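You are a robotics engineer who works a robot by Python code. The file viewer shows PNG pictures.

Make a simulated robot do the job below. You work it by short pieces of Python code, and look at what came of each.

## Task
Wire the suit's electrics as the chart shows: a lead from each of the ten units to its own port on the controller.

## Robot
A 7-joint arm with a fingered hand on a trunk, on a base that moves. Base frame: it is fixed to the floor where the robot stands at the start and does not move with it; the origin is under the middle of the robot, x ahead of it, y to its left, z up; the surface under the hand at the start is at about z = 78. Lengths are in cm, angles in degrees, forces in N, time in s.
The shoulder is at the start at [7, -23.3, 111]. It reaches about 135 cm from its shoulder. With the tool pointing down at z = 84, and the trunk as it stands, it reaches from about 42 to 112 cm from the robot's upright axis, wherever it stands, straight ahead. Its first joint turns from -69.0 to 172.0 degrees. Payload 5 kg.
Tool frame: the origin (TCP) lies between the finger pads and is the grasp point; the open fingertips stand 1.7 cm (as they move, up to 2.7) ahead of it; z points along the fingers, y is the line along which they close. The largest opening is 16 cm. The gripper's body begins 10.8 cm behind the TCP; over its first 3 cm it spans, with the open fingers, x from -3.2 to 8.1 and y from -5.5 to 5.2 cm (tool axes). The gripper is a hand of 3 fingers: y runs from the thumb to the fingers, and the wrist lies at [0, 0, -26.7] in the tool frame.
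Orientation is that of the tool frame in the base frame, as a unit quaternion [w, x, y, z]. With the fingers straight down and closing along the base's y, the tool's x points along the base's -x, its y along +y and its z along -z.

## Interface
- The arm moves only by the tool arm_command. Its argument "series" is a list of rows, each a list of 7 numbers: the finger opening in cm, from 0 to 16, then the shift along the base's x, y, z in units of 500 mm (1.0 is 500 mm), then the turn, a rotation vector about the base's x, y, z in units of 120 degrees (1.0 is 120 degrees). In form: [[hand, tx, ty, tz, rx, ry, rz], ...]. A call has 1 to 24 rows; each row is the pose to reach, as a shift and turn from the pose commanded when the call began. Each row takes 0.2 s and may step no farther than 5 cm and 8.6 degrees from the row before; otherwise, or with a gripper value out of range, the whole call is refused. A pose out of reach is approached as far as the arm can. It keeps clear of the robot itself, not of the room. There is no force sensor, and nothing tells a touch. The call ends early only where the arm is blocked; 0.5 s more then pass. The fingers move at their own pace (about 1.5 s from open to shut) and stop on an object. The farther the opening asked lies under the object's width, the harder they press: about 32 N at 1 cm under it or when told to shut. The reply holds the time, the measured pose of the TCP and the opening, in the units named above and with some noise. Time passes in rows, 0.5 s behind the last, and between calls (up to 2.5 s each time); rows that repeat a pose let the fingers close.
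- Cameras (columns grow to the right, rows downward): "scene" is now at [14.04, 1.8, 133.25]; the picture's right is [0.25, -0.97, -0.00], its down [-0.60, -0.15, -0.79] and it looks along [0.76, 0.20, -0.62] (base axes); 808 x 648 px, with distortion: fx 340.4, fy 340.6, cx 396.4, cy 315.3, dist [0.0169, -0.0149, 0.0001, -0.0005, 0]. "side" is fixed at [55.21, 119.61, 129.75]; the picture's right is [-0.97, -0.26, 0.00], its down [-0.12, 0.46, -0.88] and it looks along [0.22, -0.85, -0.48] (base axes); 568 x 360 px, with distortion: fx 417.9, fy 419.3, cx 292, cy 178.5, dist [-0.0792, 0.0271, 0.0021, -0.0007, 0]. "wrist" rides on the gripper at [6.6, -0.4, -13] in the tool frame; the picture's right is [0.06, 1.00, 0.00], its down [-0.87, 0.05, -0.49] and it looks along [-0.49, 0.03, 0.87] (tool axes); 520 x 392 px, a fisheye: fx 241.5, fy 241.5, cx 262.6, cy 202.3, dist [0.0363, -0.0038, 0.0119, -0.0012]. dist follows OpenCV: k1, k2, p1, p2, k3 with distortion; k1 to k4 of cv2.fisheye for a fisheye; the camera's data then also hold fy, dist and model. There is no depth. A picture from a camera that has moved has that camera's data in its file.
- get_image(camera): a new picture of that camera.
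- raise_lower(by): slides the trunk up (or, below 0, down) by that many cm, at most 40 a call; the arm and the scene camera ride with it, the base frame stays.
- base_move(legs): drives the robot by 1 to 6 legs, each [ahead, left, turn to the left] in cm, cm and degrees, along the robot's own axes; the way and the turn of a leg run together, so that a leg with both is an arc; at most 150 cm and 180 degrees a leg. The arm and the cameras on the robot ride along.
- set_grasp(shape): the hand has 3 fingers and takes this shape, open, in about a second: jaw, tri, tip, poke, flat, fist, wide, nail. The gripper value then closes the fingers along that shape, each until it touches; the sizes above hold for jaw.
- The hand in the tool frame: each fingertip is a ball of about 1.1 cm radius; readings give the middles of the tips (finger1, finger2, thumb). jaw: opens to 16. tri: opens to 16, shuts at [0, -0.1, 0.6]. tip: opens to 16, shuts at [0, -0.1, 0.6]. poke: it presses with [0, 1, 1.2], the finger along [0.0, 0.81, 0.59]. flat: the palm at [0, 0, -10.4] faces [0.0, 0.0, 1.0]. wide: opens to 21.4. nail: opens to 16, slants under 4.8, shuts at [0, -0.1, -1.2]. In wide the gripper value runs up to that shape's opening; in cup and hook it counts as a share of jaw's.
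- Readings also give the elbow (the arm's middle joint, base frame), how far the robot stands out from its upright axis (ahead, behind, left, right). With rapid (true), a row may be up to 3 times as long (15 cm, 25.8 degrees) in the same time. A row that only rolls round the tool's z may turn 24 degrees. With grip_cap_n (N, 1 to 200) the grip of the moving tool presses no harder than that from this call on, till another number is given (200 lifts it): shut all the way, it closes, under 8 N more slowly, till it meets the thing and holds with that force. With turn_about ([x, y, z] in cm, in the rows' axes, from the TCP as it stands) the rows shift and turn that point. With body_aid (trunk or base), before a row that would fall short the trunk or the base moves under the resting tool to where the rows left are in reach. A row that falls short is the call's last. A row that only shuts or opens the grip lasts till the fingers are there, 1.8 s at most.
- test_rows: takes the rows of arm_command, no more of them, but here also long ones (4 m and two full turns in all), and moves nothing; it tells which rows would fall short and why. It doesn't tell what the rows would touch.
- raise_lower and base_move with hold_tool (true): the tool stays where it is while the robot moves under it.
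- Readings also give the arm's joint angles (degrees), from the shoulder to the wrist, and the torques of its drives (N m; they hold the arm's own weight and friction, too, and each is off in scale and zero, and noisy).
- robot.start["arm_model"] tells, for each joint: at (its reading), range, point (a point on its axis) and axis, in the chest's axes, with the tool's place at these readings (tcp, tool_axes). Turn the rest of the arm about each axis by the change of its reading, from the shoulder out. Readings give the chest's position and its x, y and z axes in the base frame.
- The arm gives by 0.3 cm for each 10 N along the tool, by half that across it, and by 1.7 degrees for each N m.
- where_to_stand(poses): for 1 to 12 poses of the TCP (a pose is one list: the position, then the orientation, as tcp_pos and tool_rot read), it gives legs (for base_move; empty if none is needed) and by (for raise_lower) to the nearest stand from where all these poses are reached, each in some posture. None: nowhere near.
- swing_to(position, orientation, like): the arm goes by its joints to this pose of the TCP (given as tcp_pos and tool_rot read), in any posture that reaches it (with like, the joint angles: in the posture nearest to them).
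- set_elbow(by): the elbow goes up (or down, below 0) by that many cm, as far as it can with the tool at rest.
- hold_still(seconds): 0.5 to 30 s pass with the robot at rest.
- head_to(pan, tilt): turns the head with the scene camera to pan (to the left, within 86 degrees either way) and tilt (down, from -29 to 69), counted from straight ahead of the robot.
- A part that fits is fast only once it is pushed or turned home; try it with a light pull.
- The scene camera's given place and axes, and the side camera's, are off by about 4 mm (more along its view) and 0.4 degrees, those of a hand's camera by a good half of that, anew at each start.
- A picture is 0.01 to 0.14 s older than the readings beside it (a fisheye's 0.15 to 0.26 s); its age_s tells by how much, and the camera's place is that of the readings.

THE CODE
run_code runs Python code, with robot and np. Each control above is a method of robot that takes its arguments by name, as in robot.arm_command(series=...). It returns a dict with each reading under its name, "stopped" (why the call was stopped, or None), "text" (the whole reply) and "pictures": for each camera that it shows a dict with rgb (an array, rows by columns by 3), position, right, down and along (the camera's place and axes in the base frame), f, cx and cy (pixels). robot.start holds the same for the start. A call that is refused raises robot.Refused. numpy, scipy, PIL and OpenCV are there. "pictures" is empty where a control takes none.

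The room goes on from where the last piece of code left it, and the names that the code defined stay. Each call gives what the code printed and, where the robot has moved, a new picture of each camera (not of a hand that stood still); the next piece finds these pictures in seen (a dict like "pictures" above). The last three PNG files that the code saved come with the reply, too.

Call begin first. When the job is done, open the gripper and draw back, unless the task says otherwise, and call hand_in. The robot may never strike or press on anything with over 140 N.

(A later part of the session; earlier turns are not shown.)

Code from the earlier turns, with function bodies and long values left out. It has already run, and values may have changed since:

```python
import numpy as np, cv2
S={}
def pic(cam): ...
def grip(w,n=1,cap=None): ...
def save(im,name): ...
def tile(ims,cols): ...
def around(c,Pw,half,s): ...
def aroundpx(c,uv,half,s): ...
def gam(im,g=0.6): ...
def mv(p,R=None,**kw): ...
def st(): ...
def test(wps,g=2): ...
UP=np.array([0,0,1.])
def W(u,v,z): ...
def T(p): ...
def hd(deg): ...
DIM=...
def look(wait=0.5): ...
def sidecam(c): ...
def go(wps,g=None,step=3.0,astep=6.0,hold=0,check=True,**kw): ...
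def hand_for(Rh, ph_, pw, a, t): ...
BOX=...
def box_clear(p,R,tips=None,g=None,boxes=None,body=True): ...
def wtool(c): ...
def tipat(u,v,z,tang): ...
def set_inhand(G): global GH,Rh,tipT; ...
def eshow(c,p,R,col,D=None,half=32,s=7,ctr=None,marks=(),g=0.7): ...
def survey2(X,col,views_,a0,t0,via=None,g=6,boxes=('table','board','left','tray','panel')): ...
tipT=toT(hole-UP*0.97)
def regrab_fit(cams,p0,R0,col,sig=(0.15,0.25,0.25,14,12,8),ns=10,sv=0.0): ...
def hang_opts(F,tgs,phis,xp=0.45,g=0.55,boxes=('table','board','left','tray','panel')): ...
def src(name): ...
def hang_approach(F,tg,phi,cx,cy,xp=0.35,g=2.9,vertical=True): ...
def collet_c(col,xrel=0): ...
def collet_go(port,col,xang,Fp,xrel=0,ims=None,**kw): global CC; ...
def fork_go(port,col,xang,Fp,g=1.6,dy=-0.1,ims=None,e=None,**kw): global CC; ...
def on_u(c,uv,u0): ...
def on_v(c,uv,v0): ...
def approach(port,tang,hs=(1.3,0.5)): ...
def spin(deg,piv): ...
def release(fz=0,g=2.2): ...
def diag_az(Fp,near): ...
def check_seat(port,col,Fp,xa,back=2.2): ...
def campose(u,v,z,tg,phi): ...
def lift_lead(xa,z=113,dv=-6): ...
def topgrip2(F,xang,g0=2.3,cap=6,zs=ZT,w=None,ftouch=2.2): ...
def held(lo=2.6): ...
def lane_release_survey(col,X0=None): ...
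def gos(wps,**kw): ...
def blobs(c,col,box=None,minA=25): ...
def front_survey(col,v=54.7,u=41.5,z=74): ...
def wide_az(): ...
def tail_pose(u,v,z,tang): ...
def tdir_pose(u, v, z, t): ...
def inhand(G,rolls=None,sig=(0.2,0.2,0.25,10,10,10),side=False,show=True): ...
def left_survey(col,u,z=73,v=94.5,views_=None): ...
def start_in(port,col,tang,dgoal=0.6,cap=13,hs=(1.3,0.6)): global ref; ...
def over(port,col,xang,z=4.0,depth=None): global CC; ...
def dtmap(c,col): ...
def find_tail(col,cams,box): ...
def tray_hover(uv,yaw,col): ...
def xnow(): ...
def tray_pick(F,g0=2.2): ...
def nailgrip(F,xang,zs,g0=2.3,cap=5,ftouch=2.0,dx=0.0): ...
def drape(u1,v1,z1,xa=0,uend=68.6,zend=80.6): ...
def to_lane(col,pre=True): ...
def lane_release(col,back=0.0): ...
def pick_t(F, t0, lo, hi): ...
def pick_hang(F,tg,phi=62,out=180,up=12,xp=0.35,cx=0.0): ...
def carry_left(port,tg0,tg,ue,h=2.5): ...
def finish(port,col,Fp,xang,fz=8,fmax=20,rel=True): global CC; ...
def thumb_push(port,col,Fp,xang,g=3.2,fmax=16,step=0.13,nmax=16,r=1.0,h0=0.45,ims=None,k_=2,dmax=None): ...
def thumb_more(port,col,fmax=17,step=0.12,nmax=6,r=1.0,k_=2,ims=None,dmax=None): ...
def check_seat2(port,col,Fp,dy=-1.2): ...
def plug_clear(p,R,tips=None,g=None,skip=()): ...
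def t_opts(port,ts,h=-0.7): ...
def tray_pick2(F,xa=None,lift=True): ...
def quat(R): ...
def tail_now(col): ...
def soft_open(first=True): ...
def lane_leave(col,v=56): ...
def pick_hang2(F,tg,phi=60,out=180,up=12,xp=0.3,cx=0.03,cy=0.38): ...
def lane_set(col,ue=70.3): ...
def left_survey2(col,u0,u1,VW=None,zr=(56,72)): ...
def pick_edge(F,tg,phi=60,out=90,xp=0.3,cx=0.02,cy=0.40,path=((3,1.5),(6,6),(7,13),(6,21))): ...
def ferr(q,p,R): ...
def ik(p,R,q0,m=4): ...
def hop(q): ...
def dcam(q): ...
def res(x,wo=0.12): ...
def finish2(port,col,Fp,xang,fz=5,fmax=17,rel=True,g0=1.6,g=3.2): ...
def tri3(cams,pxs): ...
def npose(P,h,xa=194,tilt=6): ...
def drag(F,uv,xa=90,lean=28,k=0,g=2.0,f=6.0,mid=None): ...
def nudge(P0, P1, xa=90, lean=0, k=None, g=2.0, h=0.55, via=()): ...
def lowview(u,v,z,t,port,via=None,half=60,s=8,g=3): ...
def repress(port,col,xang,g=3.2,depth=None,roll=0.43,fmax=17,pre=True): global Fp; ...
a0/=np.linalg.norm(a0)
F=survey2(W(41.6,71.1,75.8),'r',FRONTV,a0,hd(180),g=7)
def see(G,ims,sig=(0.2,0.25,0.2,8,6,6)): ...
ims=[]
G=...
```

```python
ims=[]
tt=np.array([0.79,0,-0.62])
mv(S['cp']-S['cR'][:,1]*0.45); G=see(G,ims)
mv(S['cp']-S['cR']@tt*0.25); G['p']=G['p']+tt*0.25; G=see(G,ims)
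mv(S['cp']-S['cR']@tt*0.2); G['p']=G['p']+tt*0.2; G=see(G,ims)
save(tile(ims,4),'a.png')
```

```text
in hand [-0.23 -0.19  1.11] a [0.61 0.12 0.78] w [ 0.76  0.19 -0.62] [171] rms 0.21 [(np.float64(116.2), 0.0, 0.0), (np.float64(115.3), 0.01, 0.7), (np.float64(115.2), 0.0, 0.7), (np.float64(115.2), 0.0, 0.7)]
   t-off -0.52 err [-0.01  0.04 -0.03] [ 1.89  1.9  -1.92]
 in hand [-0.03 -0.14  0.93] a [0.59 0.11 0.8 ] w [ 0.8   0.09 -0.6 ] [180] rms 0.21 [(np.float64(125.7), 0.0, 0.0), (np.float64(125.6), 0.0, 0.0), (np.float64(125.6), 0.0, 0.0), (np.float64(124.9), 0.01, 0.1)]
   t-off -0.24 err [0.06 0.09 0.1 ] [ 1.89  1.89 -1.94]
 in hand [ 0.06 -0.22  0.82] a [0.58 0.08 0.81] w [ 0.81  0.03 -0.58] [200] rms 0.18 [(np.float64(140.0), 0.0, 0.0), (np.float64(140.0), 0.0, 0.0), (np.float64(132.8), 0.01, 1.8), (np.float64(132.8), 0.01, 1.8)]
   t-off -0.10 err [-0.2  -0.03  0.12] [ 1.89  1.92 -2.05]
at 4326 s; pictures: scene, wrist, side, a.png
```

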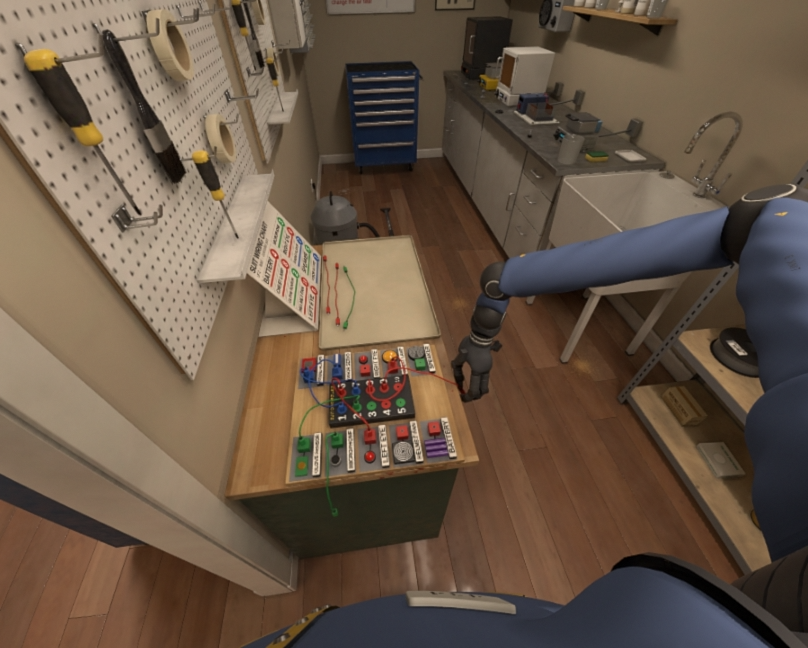

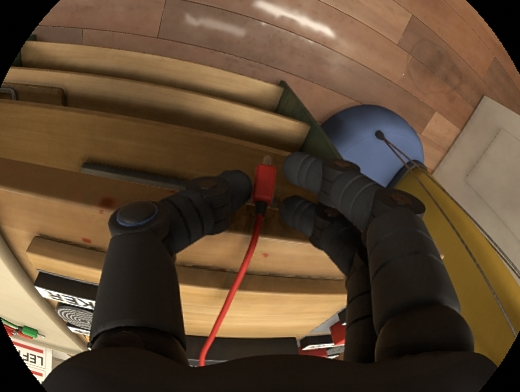

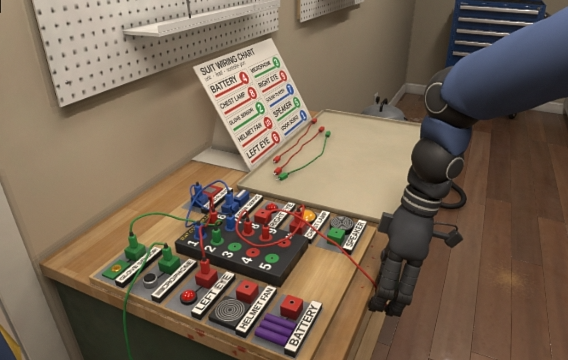

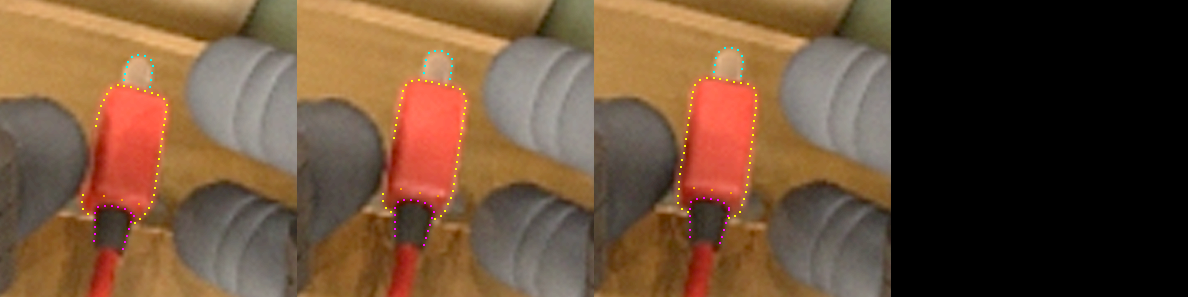

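```python
ims=[]
mv(S['cp']+hd(180)*0.08)
for w in (1.3,0.9,0.5):
    grip(w,1,cap=5); G=see(G,ims)
grip(0,3,cap=7); G=see(G,ims)
save(tile(ims,4),'a.png'); print(held(2.0))
```

```text
in hand [-0.11  0.43  0.64] a [0.54 0.2  0.82] w [ 0.74  0.35 -0.57] [144] rms 0.22 [(np.float64(78.6), 0.0, 0.0), (np.float64(56.1), 0.25, 29.3), (np.float64(33.4), 0.66, 22.7), (np.float64(31.5), 1.0, 18.2)]
   t-off -0.14 err [-0.04  0.11  0.1 ] [ 1.64  1.79 -1.65]
 in hand [-0.2   0.48  0.67] a [0.52 0.2  0.83] w [ 0.71  0.44 -0.55] [127] rms 0.21 [(np.float64(74.0), 0.0, 0.0), (np.float64(73.8), 0.01, 0.2), (np.float64(73.7), 0.03, 0.2), (np.float64(67.4), 0.12, 5.7)]
   t-off -0.22 err [-0.07  0.13  0.06] [ 1.3   1.76 -1.42]
 in hand [-0.21  0.48  0.66] a [0.55 0.2  0.81] w [ 0.69  0.44 -0.58] [125] rms 0.22 [(np.float64(71.2), 0.0, 0.0), (np.float64(71.2), 0.0, 0.0), (np.float64(71.1), 0.0, 0.1), (np.float64(71.1), 0.0, 0.1)]
   t-off -0.23 err [-0.02  0.18  0.05] [ 1.32  1.62 -1.37]
 in hand [-0.23  0.49  0.61] a [0.54 0.17 0.83] w [ 0.69  0.47 -0.55] [113] rms 0.21 [(np.float64(65.4), 0.0, 0.0), (np.float64(65.2), 0.01, 0.6), (np.float64(64.9), 0.01, 0.8), (np.float64(64.9), 0.01, 0.7)]
   t-off -0.23 err [-0.03  0.19  0.05] [ 1.19  1.69 -1.17]
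True
at 4331 s; pictures: scene, wrist, side, a.png
```

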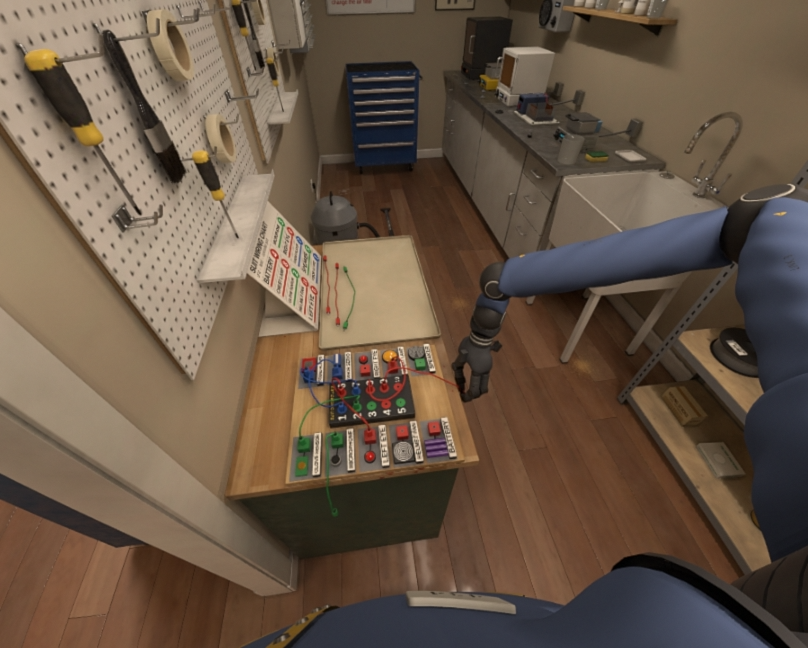

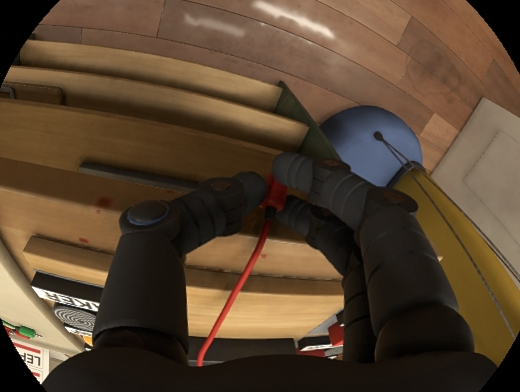

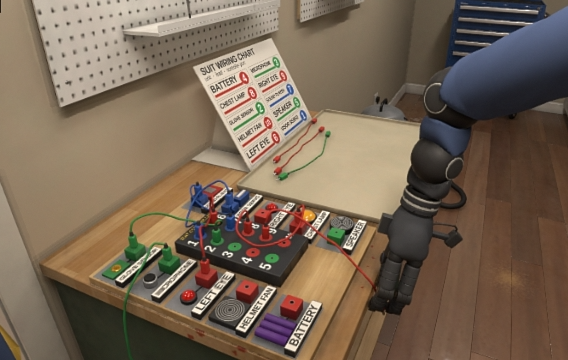

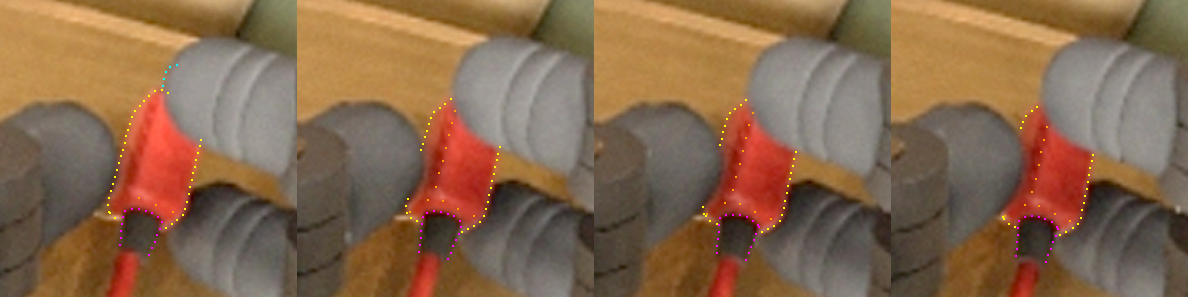

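```python
ims=[]
mv(S['cp']+hd(180)*0.6+UP*0.8,step=0.4); grip(0,2); G=see(G,ims)
mv(S['cp']+hd(180)*0.3+UP*3,step=0.8); G=see(G,ims)
save(tile(ims,4),'a.png'); print(held(2.0),DIM['r']); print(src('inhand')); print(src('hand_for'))
```

```text
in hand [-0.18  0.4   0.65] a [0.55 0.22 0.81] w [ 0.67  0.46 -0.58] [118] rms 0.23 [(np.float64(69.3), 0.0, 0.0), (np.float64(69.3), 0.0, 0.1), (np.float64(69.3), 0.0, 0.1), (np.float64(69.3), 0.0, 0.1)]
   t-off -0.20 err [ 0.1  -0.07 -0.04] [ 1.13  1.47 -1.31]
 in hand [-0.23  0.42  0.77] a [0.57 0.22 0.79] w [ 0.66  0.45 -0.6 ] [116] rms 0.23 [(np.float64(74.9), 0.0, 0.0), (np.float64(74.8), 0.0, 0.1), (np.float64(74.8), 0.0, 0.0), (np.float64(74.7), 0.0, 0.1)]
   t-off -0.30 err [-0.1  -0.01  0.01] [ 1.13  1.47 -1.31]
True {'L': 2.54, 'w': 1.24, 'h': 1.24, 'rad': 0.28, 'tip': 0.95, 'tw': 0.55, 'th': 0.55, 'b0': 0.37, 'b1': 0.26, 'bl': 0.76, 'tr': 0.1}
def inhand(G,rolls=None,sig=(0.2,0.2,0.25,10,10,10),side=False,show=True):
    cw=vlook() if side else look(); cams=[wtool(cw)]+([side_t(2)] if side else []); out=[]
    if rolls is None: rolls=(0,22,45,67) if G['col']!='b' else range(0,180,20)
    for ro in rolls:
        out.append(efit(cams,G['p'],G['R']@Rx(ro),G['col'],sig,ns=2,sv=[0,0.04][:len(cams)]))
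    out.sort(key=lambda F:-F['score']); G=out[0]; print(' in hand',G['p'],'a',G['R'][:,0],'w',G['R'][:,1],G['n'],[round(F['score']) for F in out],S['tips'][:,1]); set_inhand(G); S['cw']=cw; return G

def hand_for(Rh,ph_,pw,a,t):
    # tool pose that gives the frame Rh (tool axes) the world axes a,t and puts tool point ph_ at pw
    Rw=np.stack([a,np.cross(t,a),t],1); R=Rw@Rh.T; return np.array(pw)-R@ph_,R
at 4335 s; pictures: scene, wrist, side, a.png
```

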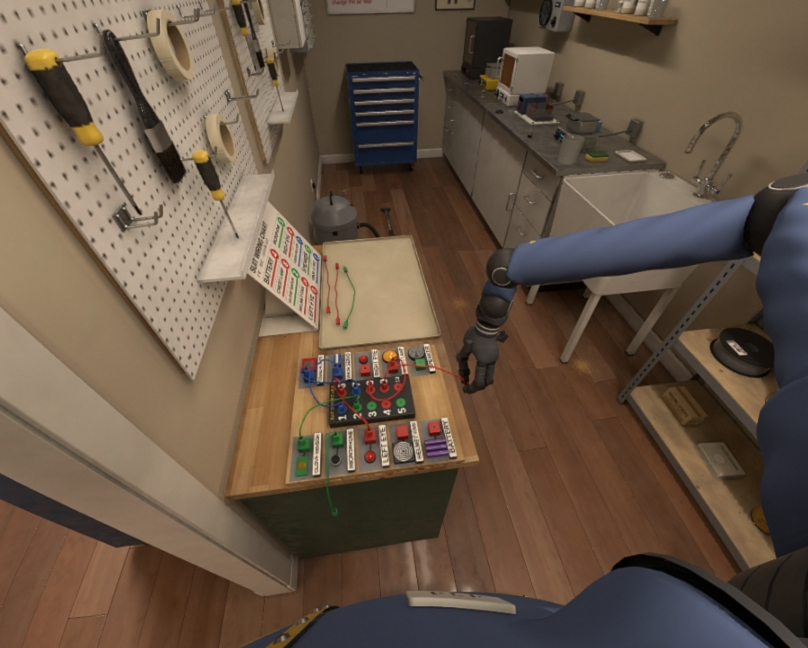

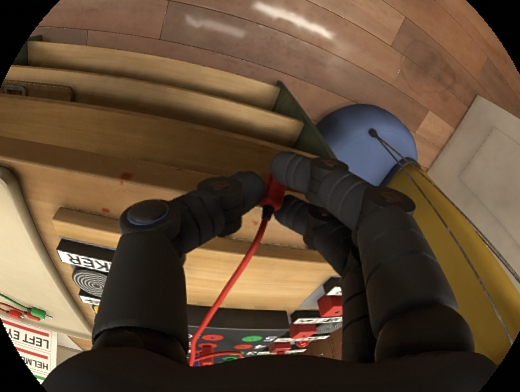

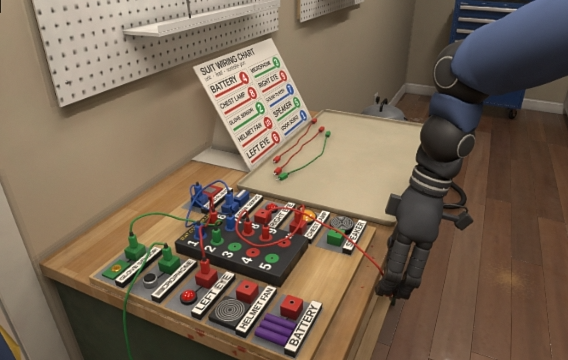

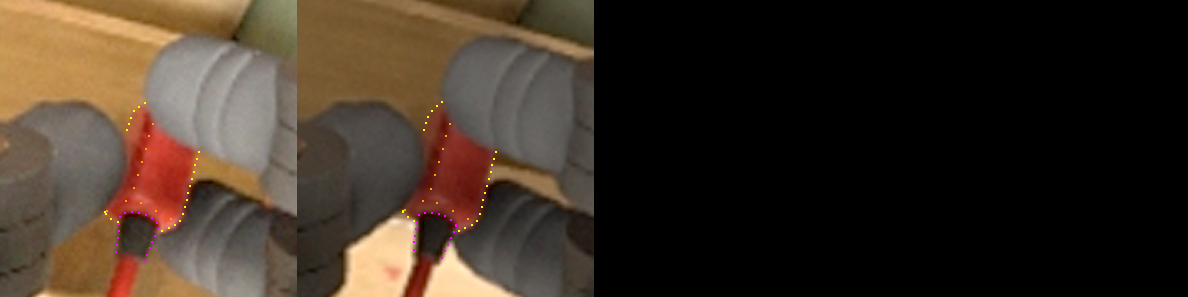

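```python
def plug_at(G,P,a,tg):
    a=np.array(a,float); a/=np.linalg.norm(a); t=hd(tg)-a*(hd(tg)@a); t/=np.linalg.norm(t)
    ah=G['R'][:,0]; th=np.array([1.,0,0]); th=th-ah*(th@ah); th/=np.linalg.norm(th)
    Rh_=np.stack([ah,np.cross(th,ah),th],1); return hand_for(Rh_,G['p'],P,a,t)
a=hd(180)*0.72-UP*0.69
p,R=plug_at(G,W(41.0,71.0,76.2),a,190)
print(T(p),T(R[:,2]),box_clear(p,R,g=2.3,boxes=('table','board')))
mv(*plug_at(G,W(40.9,71.0,78.5),a,190),step=0.6,astep=3); mv(p,R,step=0.5); ims=[]; G=see(G,ims)
cd=sidecam(pic('side')); save(tile([around(cd,W(45,71,78),45,7),ims[0]],2),'a.png')
```

```text
[41.   70.64 77.03] [-0.16 -0.13 -0.98] {'table': 1.2, 'board': 4.54}
 in hand [-0.21  0.41  0.73] a [0.55 0.21 0.8 ] w [ 0.7   0.4  -0.59] [97] rms 0.23 [(np.float64(80.6), 0.0, 0.0), (np.float64(79.9), 0.0, 0.1), (np.float64(79.6), 0.03, 1.4), (np.float64(79.4), 0.05, 1.8)]
   t-off -0.27 err [ 0.03 -0.11 -0.01] [ 1.13  1.47 -1.31]
at 4339 s; pictures: scene, wrist, side, a.png
```

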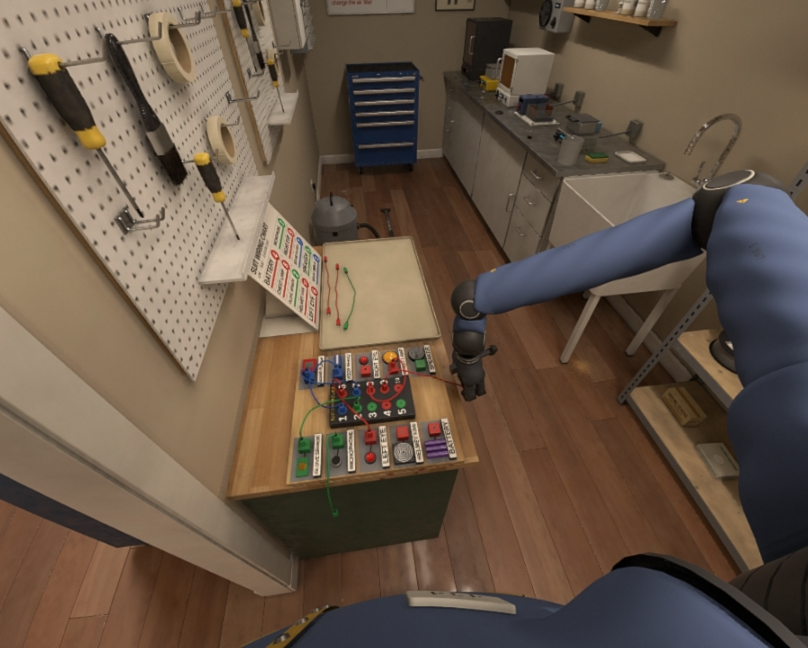

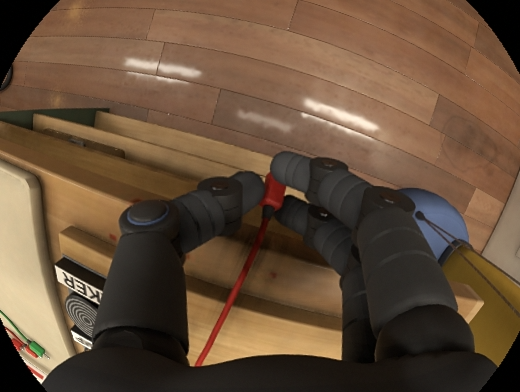

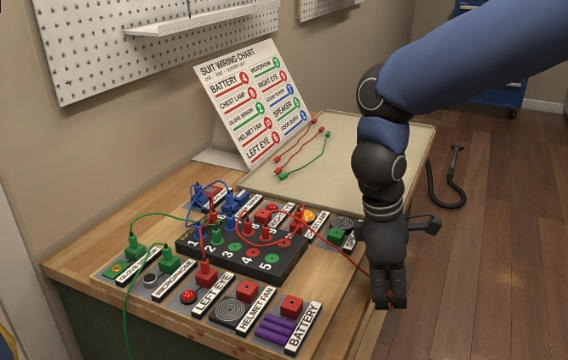

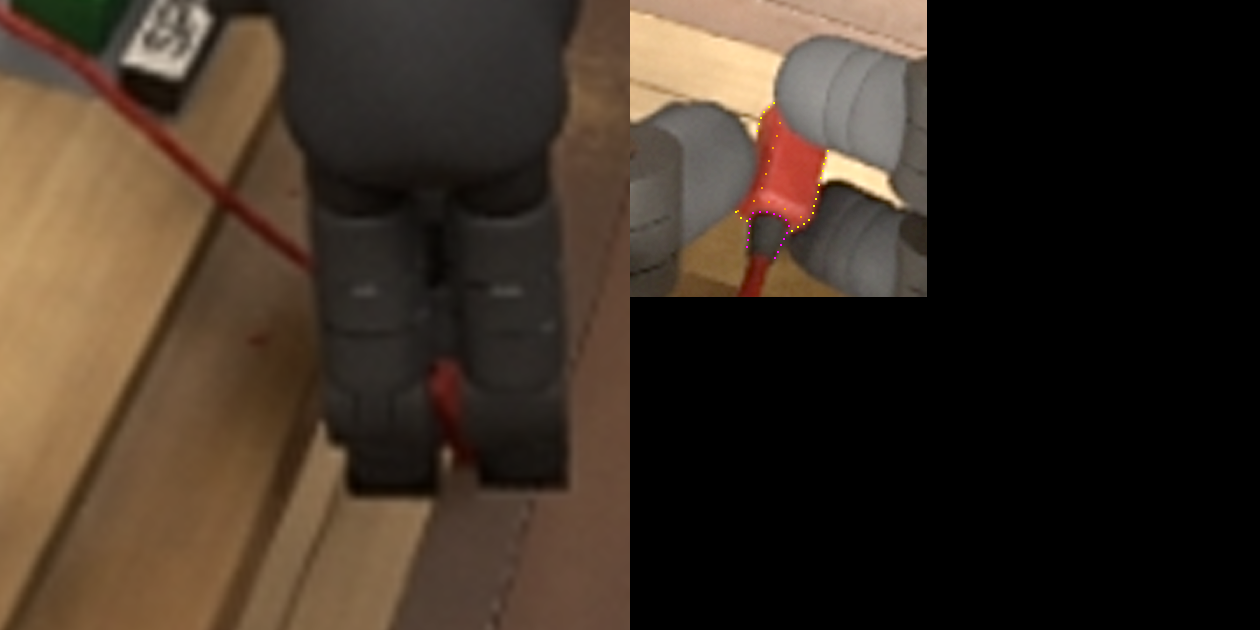

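```python
ims=[]
grip(0,2,cap=1.5); g0=S['r']['grip_width']; print(g0)
for g in (g0+0.35,g0+0.7,g0+1.1,2.6):
    grip(g,1); G=see(G,ims,sig=(0.4,0.3,0.4,12,10,10))
save(tile(ims,4),'a.png')
```

```text
0.57
 in hand [-0.78  0.29  0.75] a [0.5  0.35 0.79] w [ 0.61  0.51 -0.61] [91] rms 0.26 [(np.float64(66.7), 0.0, 0.0), (np.float64(66.7), 0.76, 32.3), (np.float64(66.6), 0.02, 0.3), (np.float64(52.5), 0.62, 39.8)]
   t-off -0.72 err [ 0.02 -0.12 -0.01] [ 1.42  1.53 -1.57]
 in hand [-1.72 -0.02  1.84] a [0.25 0.14 0.96] w [ 0.96  0.12 -0.26] [163] rms 0.20 [(np.float64(105.1), 0.0, 0.0), (np.float64(87.9), 1.12, 20.9), (np.float64(87.6), 1.1, 21.0), (np.float64(77.8), 0.76, 47.2)]
   t-off -1.97 err [ 0.03 -0.12 -0.01] [ 1.68  1.72 -1.75]
 in hand [-1.75 -0.01  1.9 ] a [0.25 0.14 0.96] w [ 0.96  0.1  -0.27] [167] rms 0.19 [(np.float64(128.3), 0.0, 0.0), (np.float64(128.3), 0.0, 0.0), (np.float64(128.1), 0.0, 0.0), (np.float64(128.1), 0.0, 0.0)]
   t-off -2.02 err [ 0.02 -0.12 -0.01] [ 1.92  1.91 -1.98]
 in hand [-1.77 -0.01  1.94] a [0.26 0.15 0.95] w [ 0.96  0.1  -0.28] [163] rms 0.19 [(np.float64(123.6), 0.0, 0.0), (np.float64(123.5), 0.0, 0.0), (np.float64(123.5), 0.0, 0.0), (np.float64(123.5), 0.0, 0.0)]
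   t-off -2.05 err [ 0.02 -0.12 -0.01] [ 2.23  2.36 -2.53]
at 4346 s; pictures: scene, wrist, side, a.png
```

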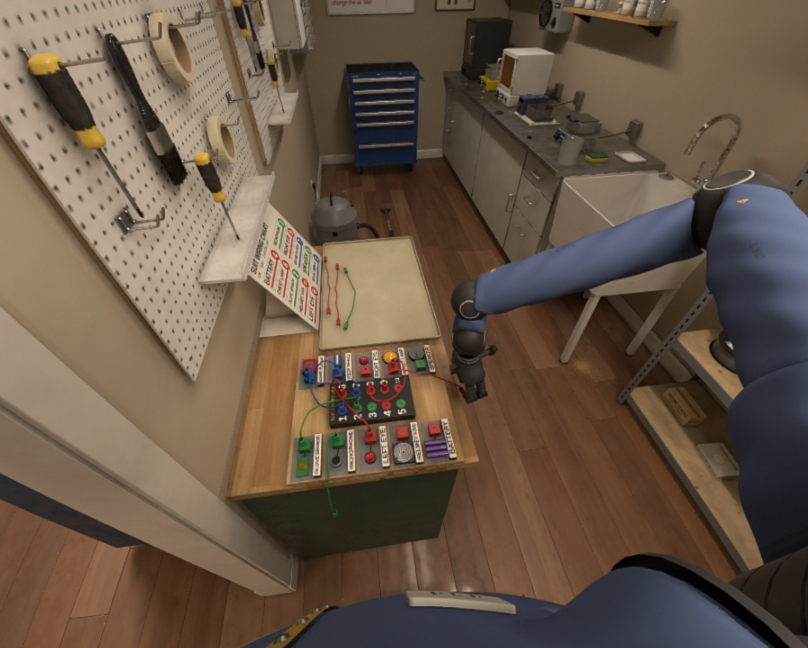

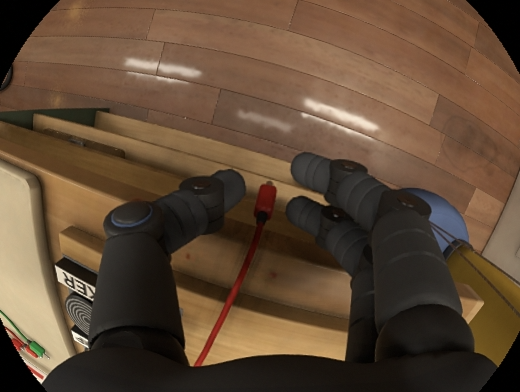

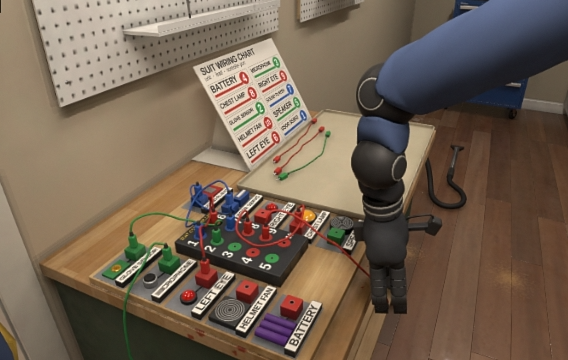

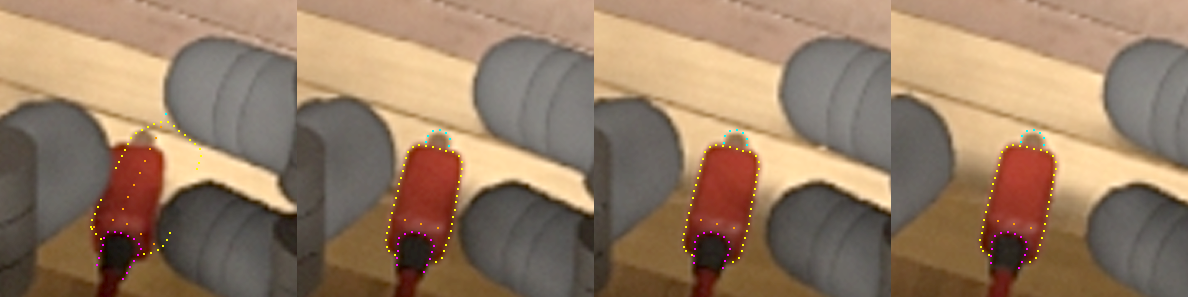

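```python
Pw=S['mp']+S['mR']@G['p']; print(T(Pw),T(S['mR']@G['R'][:,0]))
mv(S['cp']+hd(180)*4,step=1.0,g=3)
F=survey2(Pw,'r',[(165,52,(-5,2,2.0)),(190,52,(-4.5,-0.5,1.8)),(210,52,(-4.5,-3,2.0))],S['mR']@G['R'][:,0] if False else a0,hd(180),g=5)
for xp in (0.45,):
    hang_opts(F,(196,199,202,205),(48,51,54),xp=xp,g=0.2)
    hang_opts(F,(196,199,202,205),(48,51,54),xp=xp,g=0.0)
```

```text
[42.44 70.63 74.81] [-0.43 -0.03 -0.9 ]
 plug [42.05 70.64 75.16] a [-0.42 -0.03 -0.9 ] w [-0.91 -0.01  0.42] [161, 172, 178] rms 0.24 sd [0.06 0.04 0.04 0.93 0.22 0.58] [455, 455, 442, 441, 440]
196 roll -74 [(48, 0.07, -0.1, 0.14), (51, 0.02, -0.06, 0.15), (54, -0.02, -0.04, 0.17)]
199 roll -70 [(48, 0.15, -0.08, 0.16), (51, 0.1, -0.06, 0.18), (54, 0.05, -0.02, 0.2)]
202 roll -67 [(48, 0.15, -0.08, 0.2), (51, -0.01, -0.04, 0.22), (54, -0.17, -0.02, 0.25)]
205 roll -64 [(48, -0.08, -0.06, 0.23), (51, -0.27, -0.02, 0.25), (54, -0.43, 0.0, 0.28)]
196 roll -74 [(48, 0.02, -0.1, 0.14), (51, -0.04, -0.06, 0.15), (54, -0.08, -0.04, 0.17)]
199 roll -70 [(48, 0.08, -0.08, 0.16), (51, 0.03, -0.06, 0.18), (54, -0.02, -0.02, 0.2)]
202 roll -67 [(48, 0.15, -0.08, 0.2), (51, 0.06, -0.04, 0.22), (54, -0.1, -0.02, 0.25)]
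205 roll -64 [(48, -0.01, -0.06, 0.23), (51, -0.19, -0.02, 0.25), (54, -0.35, 0.0, 0.28)]
at 4355 s; pictures: scene, wrist, side, a.png
```

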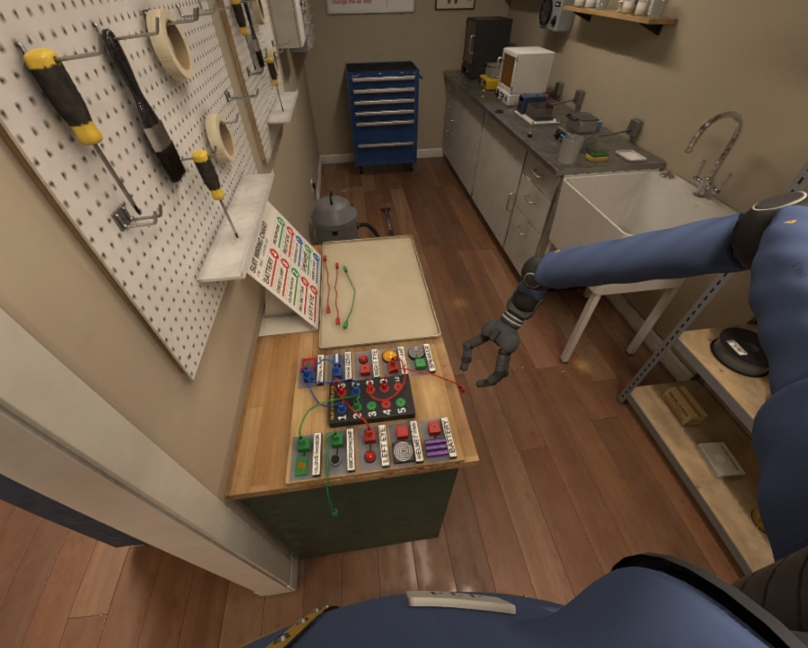

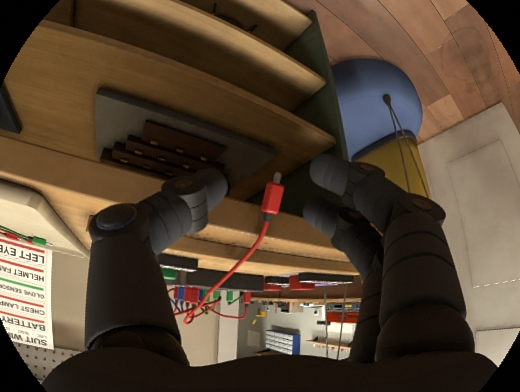

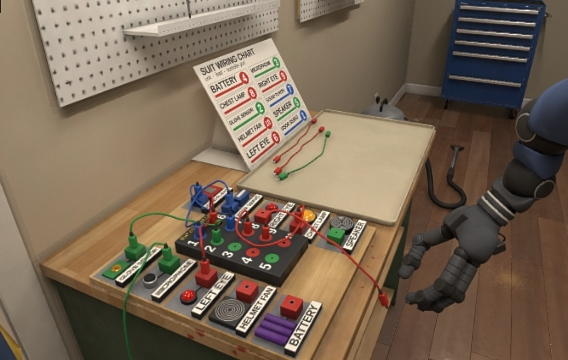

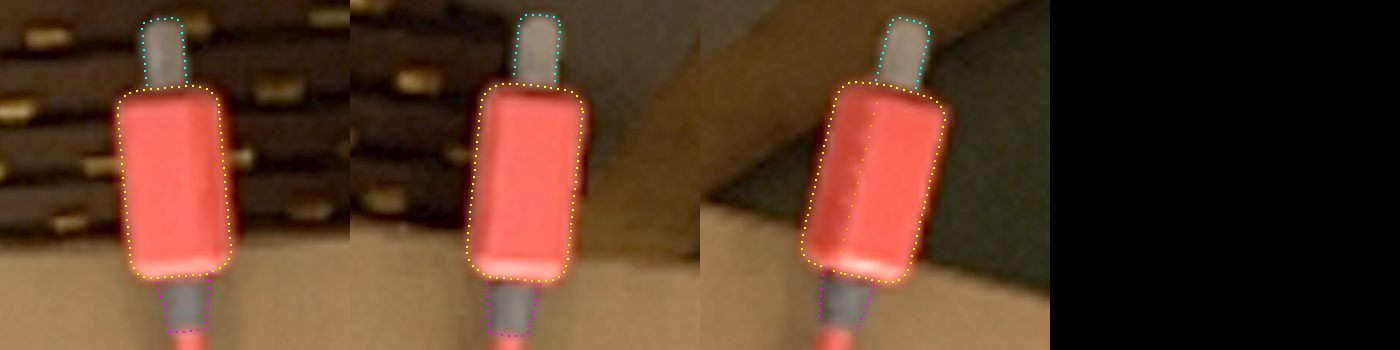

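```python
G,ims=hang_approach(F,200,53,-0.03,-0.04,xp=0.47,g=2.0,vertical=False)
G=see(G,ims); save(tile(ims,4),'a.png')
```

```text
refit [42.22 70.62 75.21] [-0.41 -0.03 -0.91] [-0.91 -0.    0.41] [195, 155, 170, 179] 0.23
 in hand [ 0.04 -0.09  1.12] a [ 0.61 -0.    0.8 ] w [ 0.75  0.32 -0.57] [197] rms 0.19 [(np.float64(136.3), 0.0, 0.0), (np.float64(136.3), 0.0, 0.0), (np.float64(136.2), 0.0, 0.0)]
 want [ 0.26 -0.04  0.94]
 in hand [ 0.03 -0.1   1.11] a [ 0.61 -0.    0.79] w [ 0.75  0.32 -0.58] [210] rms 0.18 [(np.float64(148.0), 0.0, 0.0), (np.float64(148.0), 0.0, 0.0), (np.float64(147.9), 0.0, 0.0), (np.float64(147.9), 0.0, 0.0)]
   t-off -0.32 err [-0.16  0.14  0.02] [ 2.02  2.21 -2.09]
at 4363 s; pictures: scene, wrist, side, a.png
```

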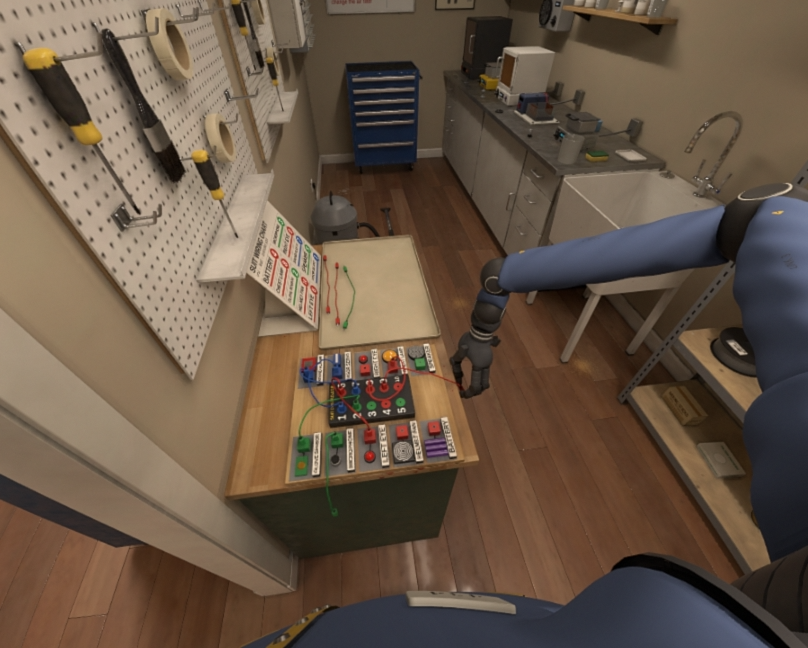

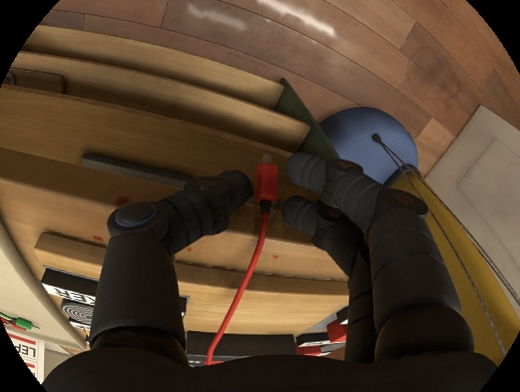

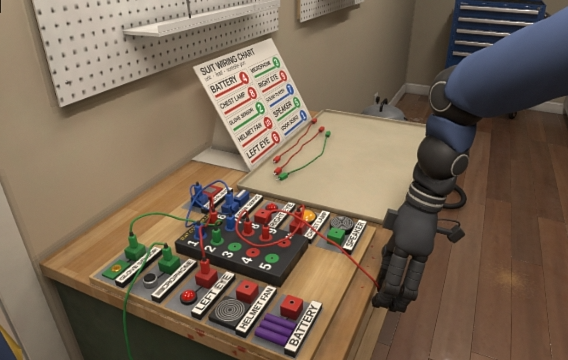

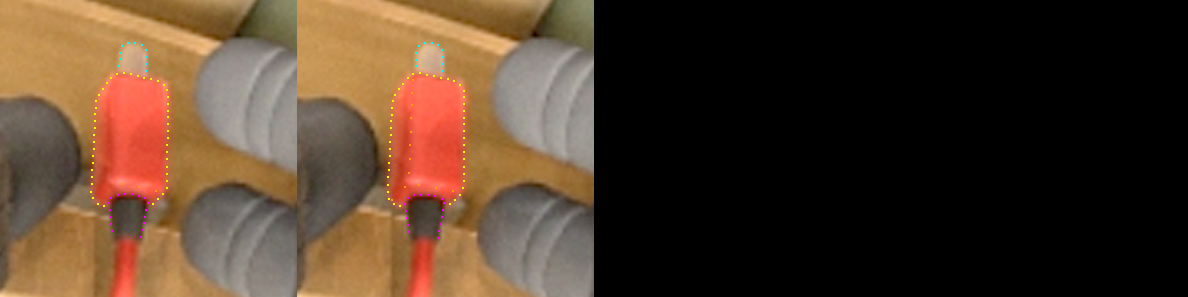

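```python
ims=[]
mv(S['cp']+hd(180)*0.1+UP*0.1)
for w in (1.6,1.25,0.9,0.5):
    grip(w,1,cap=5); G=see(G,ims)
grip(0,2,cap=6); G=see(G,ims)
mv(S['cp']+hd(180)*0.6+UP*0.8,step=0.4); grip(0,2,cap=7); G=see(G,ims)
save(tile(ims,6),'a.png'); print(held(2.0))
```

```text
in hand [ 0.06 -0.14  1.27] a [0.61 0.02 0.79] w [ 0.75  0.28 -0.59] [182] rms 0.21 [(np.float64(126.6), 0.0, 0.0), (np.float64(126.6), 0.0, 0.1), (np.float64(126.6), 0.0, 0.1), (np.float64(126.5), 0.0, 0.1)]
   t-off -0.40 err [-0.11  0.13 -0.03] [ 1.74  1.83 -1.97]
 in hand [-0.04  0.24  1.47] a [0.64 0.08 0.77] w [ 0.68  0.41 -0.61] [137] rms 0.20 [(np.float64(85.0), 0.0, 0.0), (np.float64(84.8), 0.0, 0.1), (np.float64(84.6), 0.0, 0.2), (np.float64(84.5), 0.0, 0.1)]
   t-off -0.62 err [ 0.04 -0.02 -0.01] [ 1.49  1.43 -1.57]
 in hand [-0.07  0.32  1.51] a [0.63 0.11 0.77] w [ 0.7   0.35 -0.62] [109] rms 0.16 [(np.float64(76.8), 0.0, 0.0), (np.float64(76.3), 0.01, 0.2), (np.float64(74.5), 0.05, 3.2), (np.float64(74.4), 0.04, 3.1)]
   t-off -0.65 err [ 0.05 -0.04 -0.03] [ 1.37  1.43 -1.49]
 in hand [-0.1   0.35  1.48] a [0.58 0.09 0.81] w [ 0.74  0.34 -0.58] [74] rms 0.20 [(np.float64(49.9), 0.0, 0.0), (np.float64(49.5), 0.01, 0.7), (np.float64(49.0), 0.01, 0.1), (np.float64(49.0), 0.01, 0.4)]
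   t-off -0.63 err [ 0.12 -0.03  0.01] [ 1.06  1.51 -1.3 ]
 in hand [-0.05  0.36  1.51] a [0.6  0.1  0.79] w [ 0.72  0.36 -0.59] [63] rms 0.19 [(np.float64(46.9), 0.0, 0.0), (np.float64(46.8), 0.01, 1.0), (np.float64(41.0), 0.09, 4.8), (np.float64(40.7), 0.02, 1.7)]
   t-off -0.62 err [ 0.12 -0.02  0.02] [ 0.96  1.43 -1.3 ]
 in hand [-0.07  0.34  1.53] a [0.61 0.13 0.78] w [ 0.71  0.36 -0.61] [69] rms 0.18 [(np.float64(49.6), 0.0, 0.0), (np.float64(49.5), 0.01, 0.7), (np.float64(48.7), 0.02, 1.4), (np.float64(47.9), 0.03, 1.4)]
   t-off -0.65 err [-0.03 -0.04 -0.18] [ 1.    1.43 -1.46]
True
at 4373 s; pictures: scene, wrist, side, a.png
```

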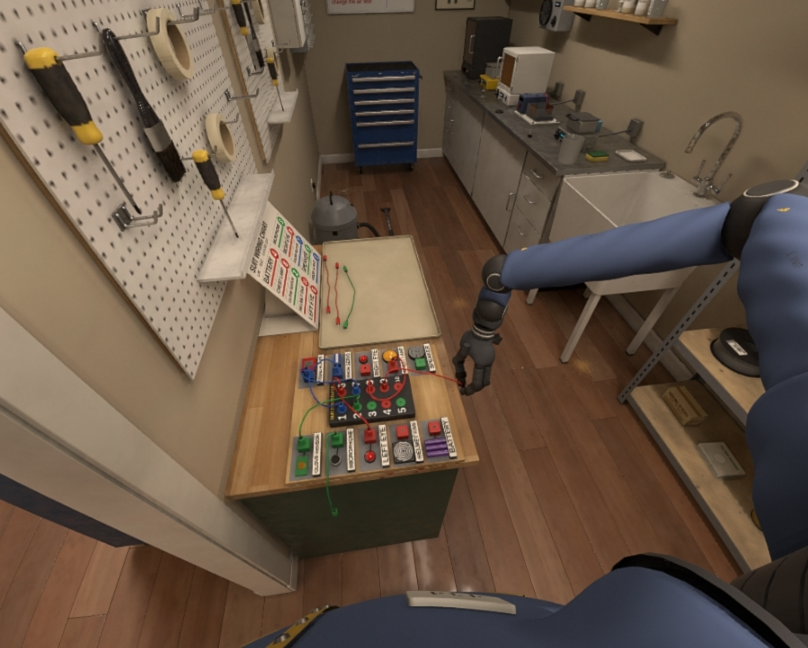

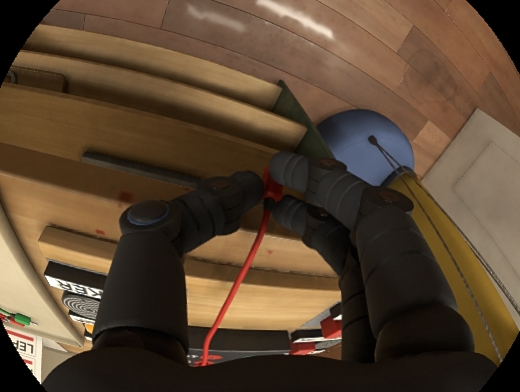

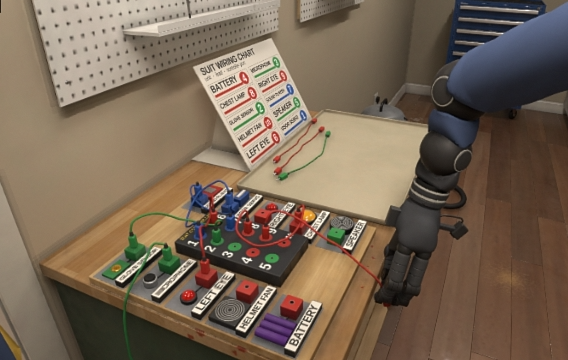

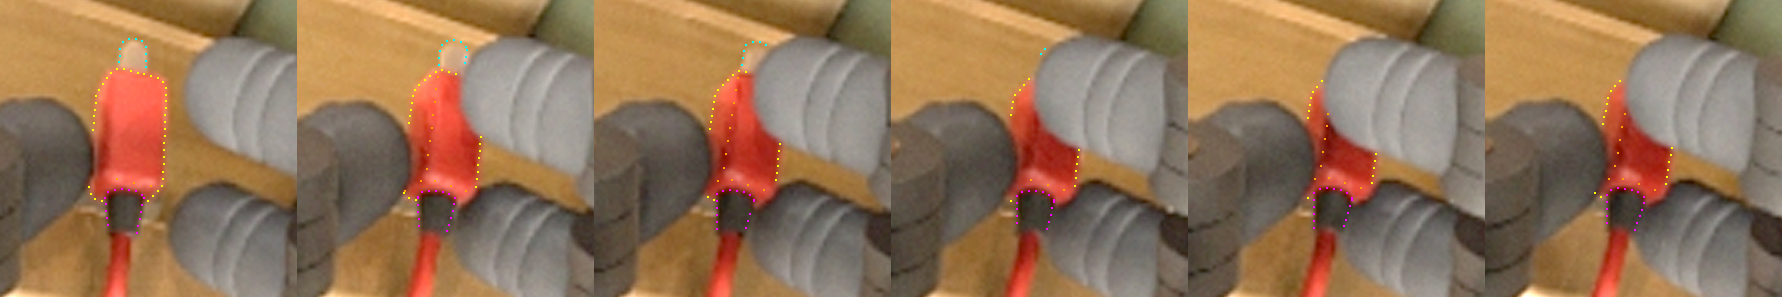

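```python
p0=S['cp'].copy(); go([(p0+UP*3,None),(p0-hd(180)*0.5+UP*7,None),(p0-hd(180)*3+UP*12,None)],step=1.0)
G=inhand(G); print(tipT)
for wp in [tipat(48,70,90,200),tipat(54,66,96,200)]:
    go([wp],step=1.2,astep=3); assert held(1.8)
G=inhand(GH,side=True); ims=[eshow(wtool(S['cw']),G['p'],G['R'],'r',half=45,s=5,ctr=(271,185))]
cd=sidecam(pic('side')); ims.append(gam(around(cd,W(54,66,97),30,7.5),0.7)); save(tile(ims,2),'a.png')
t_opts('reye',(175,185,195,205,215,225))
```

```text
in hand [-0.22  0.38  1.8 ] a [0.59 0.14 0.79] w [ 0.66  0.48 -0.58] [77] [57, 53, 50, 49] [ 1.    1.43 -1.46]
 tipT [1.09 0.69 3.56] axis [0.59 0.14 0.79] t [ 0.81 -0.1  -0.58]
[1.09 0.69 3.56]
 in hand [-0.07  0.5   1.37] a [0.63 0.24 0.74] w [-0.18  0.97 -0.16] [61, 28] [94, 92, 83, 81] [ 1.    1.43 -1.46]
 tipT [1.32 1.02 3.02] axis [0.63 0.24 0.74] t [ 0.78 -0.19 -0.6 ]
175 {'p9': 0.11, 'p8': 1.3, 'p7': 2.58} {'board': 2.54, 'left': 10.62, 'right': -0.01}
185 {'p9': 0.49, 'p8': 1.56, 'p7': 3.04} {'board': 2.54, 'left': 11.3, 'right': -0.01}
195 {'p9': 1.4, 'p8': 2.03, 'chest': 3.11} {'board': 2.54, 'left': 12.14, 'right': -0.01}
205 {'chest': 2.13, 'p9': 2.18, 'p8': 2.46} {'board': 2.54, 'left': 12.8, 'right': -0.01}
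215 {'chest': 1.17, 'p9': 2.81, 'p8': 2.89} {'board': 2.54, 'left': 13.53, 'right': -0.01}
225 {'chest': 0.13, 'p8': 3.37, 'p9': 3.38} {'board': 2.54, 'left': 14.07, 'right': -0.01}
at 4382 s; pictures: scene, wrist, side, a.png
```

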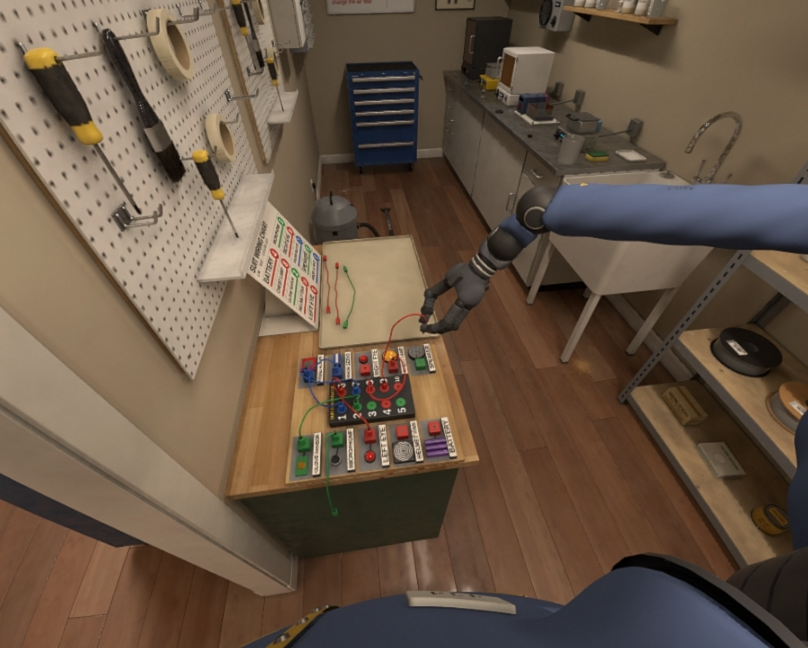

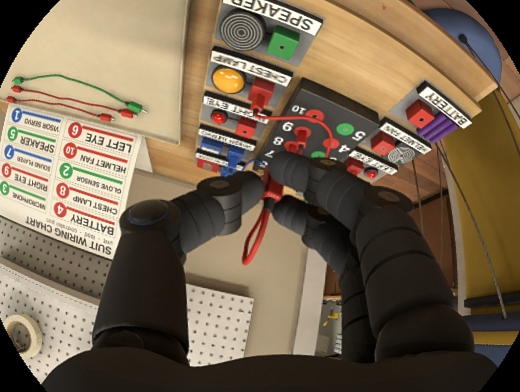

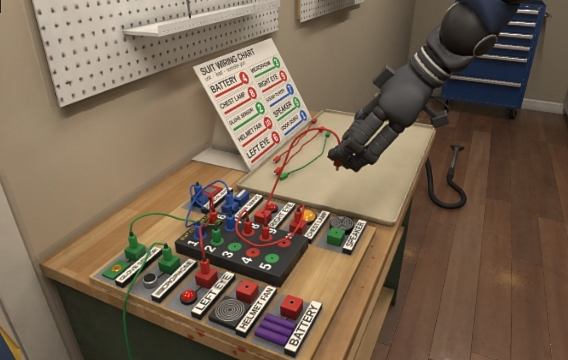

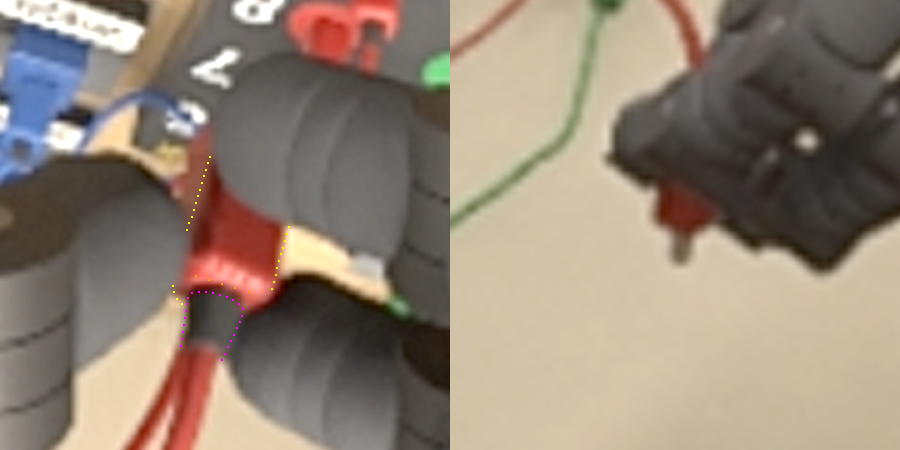

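```python
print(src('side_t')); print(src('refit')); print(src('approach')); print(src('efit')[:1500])
print(T(sidecam(pic('side'))['position']))
print(test([tipat(62,57,90,t) for t in (200,170,245)]))
```

```text
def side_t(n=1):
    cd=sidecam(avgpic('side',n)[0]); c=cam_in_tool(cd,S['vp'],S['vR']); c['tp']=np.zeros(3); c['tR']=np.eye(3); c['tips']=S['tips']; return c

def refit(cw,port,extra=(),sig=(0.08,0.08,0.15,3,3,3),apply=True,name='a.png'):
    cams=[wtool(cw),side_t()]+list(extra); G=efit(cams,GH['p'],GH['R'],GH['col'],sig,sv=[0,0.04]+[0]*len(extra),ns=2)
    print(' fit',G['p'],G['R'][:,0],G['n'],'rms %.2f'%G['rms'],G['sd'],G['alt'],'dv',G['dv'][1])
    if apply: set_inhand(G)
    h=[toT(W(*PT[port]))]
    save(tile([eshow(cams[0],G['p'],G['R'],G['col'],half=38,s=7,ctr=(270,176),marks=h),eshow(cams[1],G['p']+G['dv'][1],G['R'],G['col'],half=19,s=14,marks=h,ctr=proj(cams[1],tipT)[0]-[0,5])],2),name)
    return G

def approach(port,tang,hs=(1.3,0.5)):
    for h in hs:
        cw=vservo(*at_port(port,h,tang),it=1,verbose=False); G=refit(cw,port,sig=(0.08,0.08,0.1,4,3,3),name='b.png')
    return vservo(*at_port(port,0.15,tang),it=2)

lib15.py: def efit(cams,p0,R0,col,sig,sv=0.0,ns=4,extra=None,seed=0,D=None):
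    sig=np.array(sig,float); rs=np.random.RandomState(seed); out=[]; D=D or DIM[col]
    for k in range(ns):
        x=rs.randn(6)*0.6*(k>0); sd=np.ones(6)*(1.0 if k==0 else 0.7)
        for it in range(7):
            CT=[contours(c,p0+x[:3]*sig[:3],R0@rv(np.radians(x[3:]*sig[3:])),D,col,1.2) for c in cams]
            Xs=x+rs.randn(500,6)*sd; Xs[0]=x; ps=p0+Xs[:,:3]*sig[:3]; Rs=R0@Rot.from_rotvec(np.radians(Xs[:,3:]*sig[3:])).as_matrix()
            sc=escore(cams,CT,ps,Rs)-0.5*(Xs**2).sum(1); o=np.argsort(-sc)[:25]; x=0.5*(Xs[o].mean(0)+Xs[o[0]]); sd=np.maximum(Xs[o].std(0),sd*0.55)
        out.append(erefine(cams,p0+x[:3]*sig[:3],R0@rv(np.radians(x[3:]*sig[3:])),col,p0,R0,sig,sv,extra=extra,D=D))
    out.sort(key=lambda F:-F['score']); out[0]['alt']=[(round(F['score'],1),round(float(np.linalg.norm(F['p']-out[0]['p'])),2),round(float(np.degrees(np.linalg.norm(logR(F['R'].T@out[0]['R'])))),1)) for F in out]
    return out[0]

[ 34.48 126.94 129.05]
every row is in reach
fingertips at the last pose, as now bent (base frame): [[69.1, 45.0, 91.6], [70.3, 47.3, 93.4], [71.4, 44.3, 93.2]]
at 4382 s; pictures: scene, wrist, side
```

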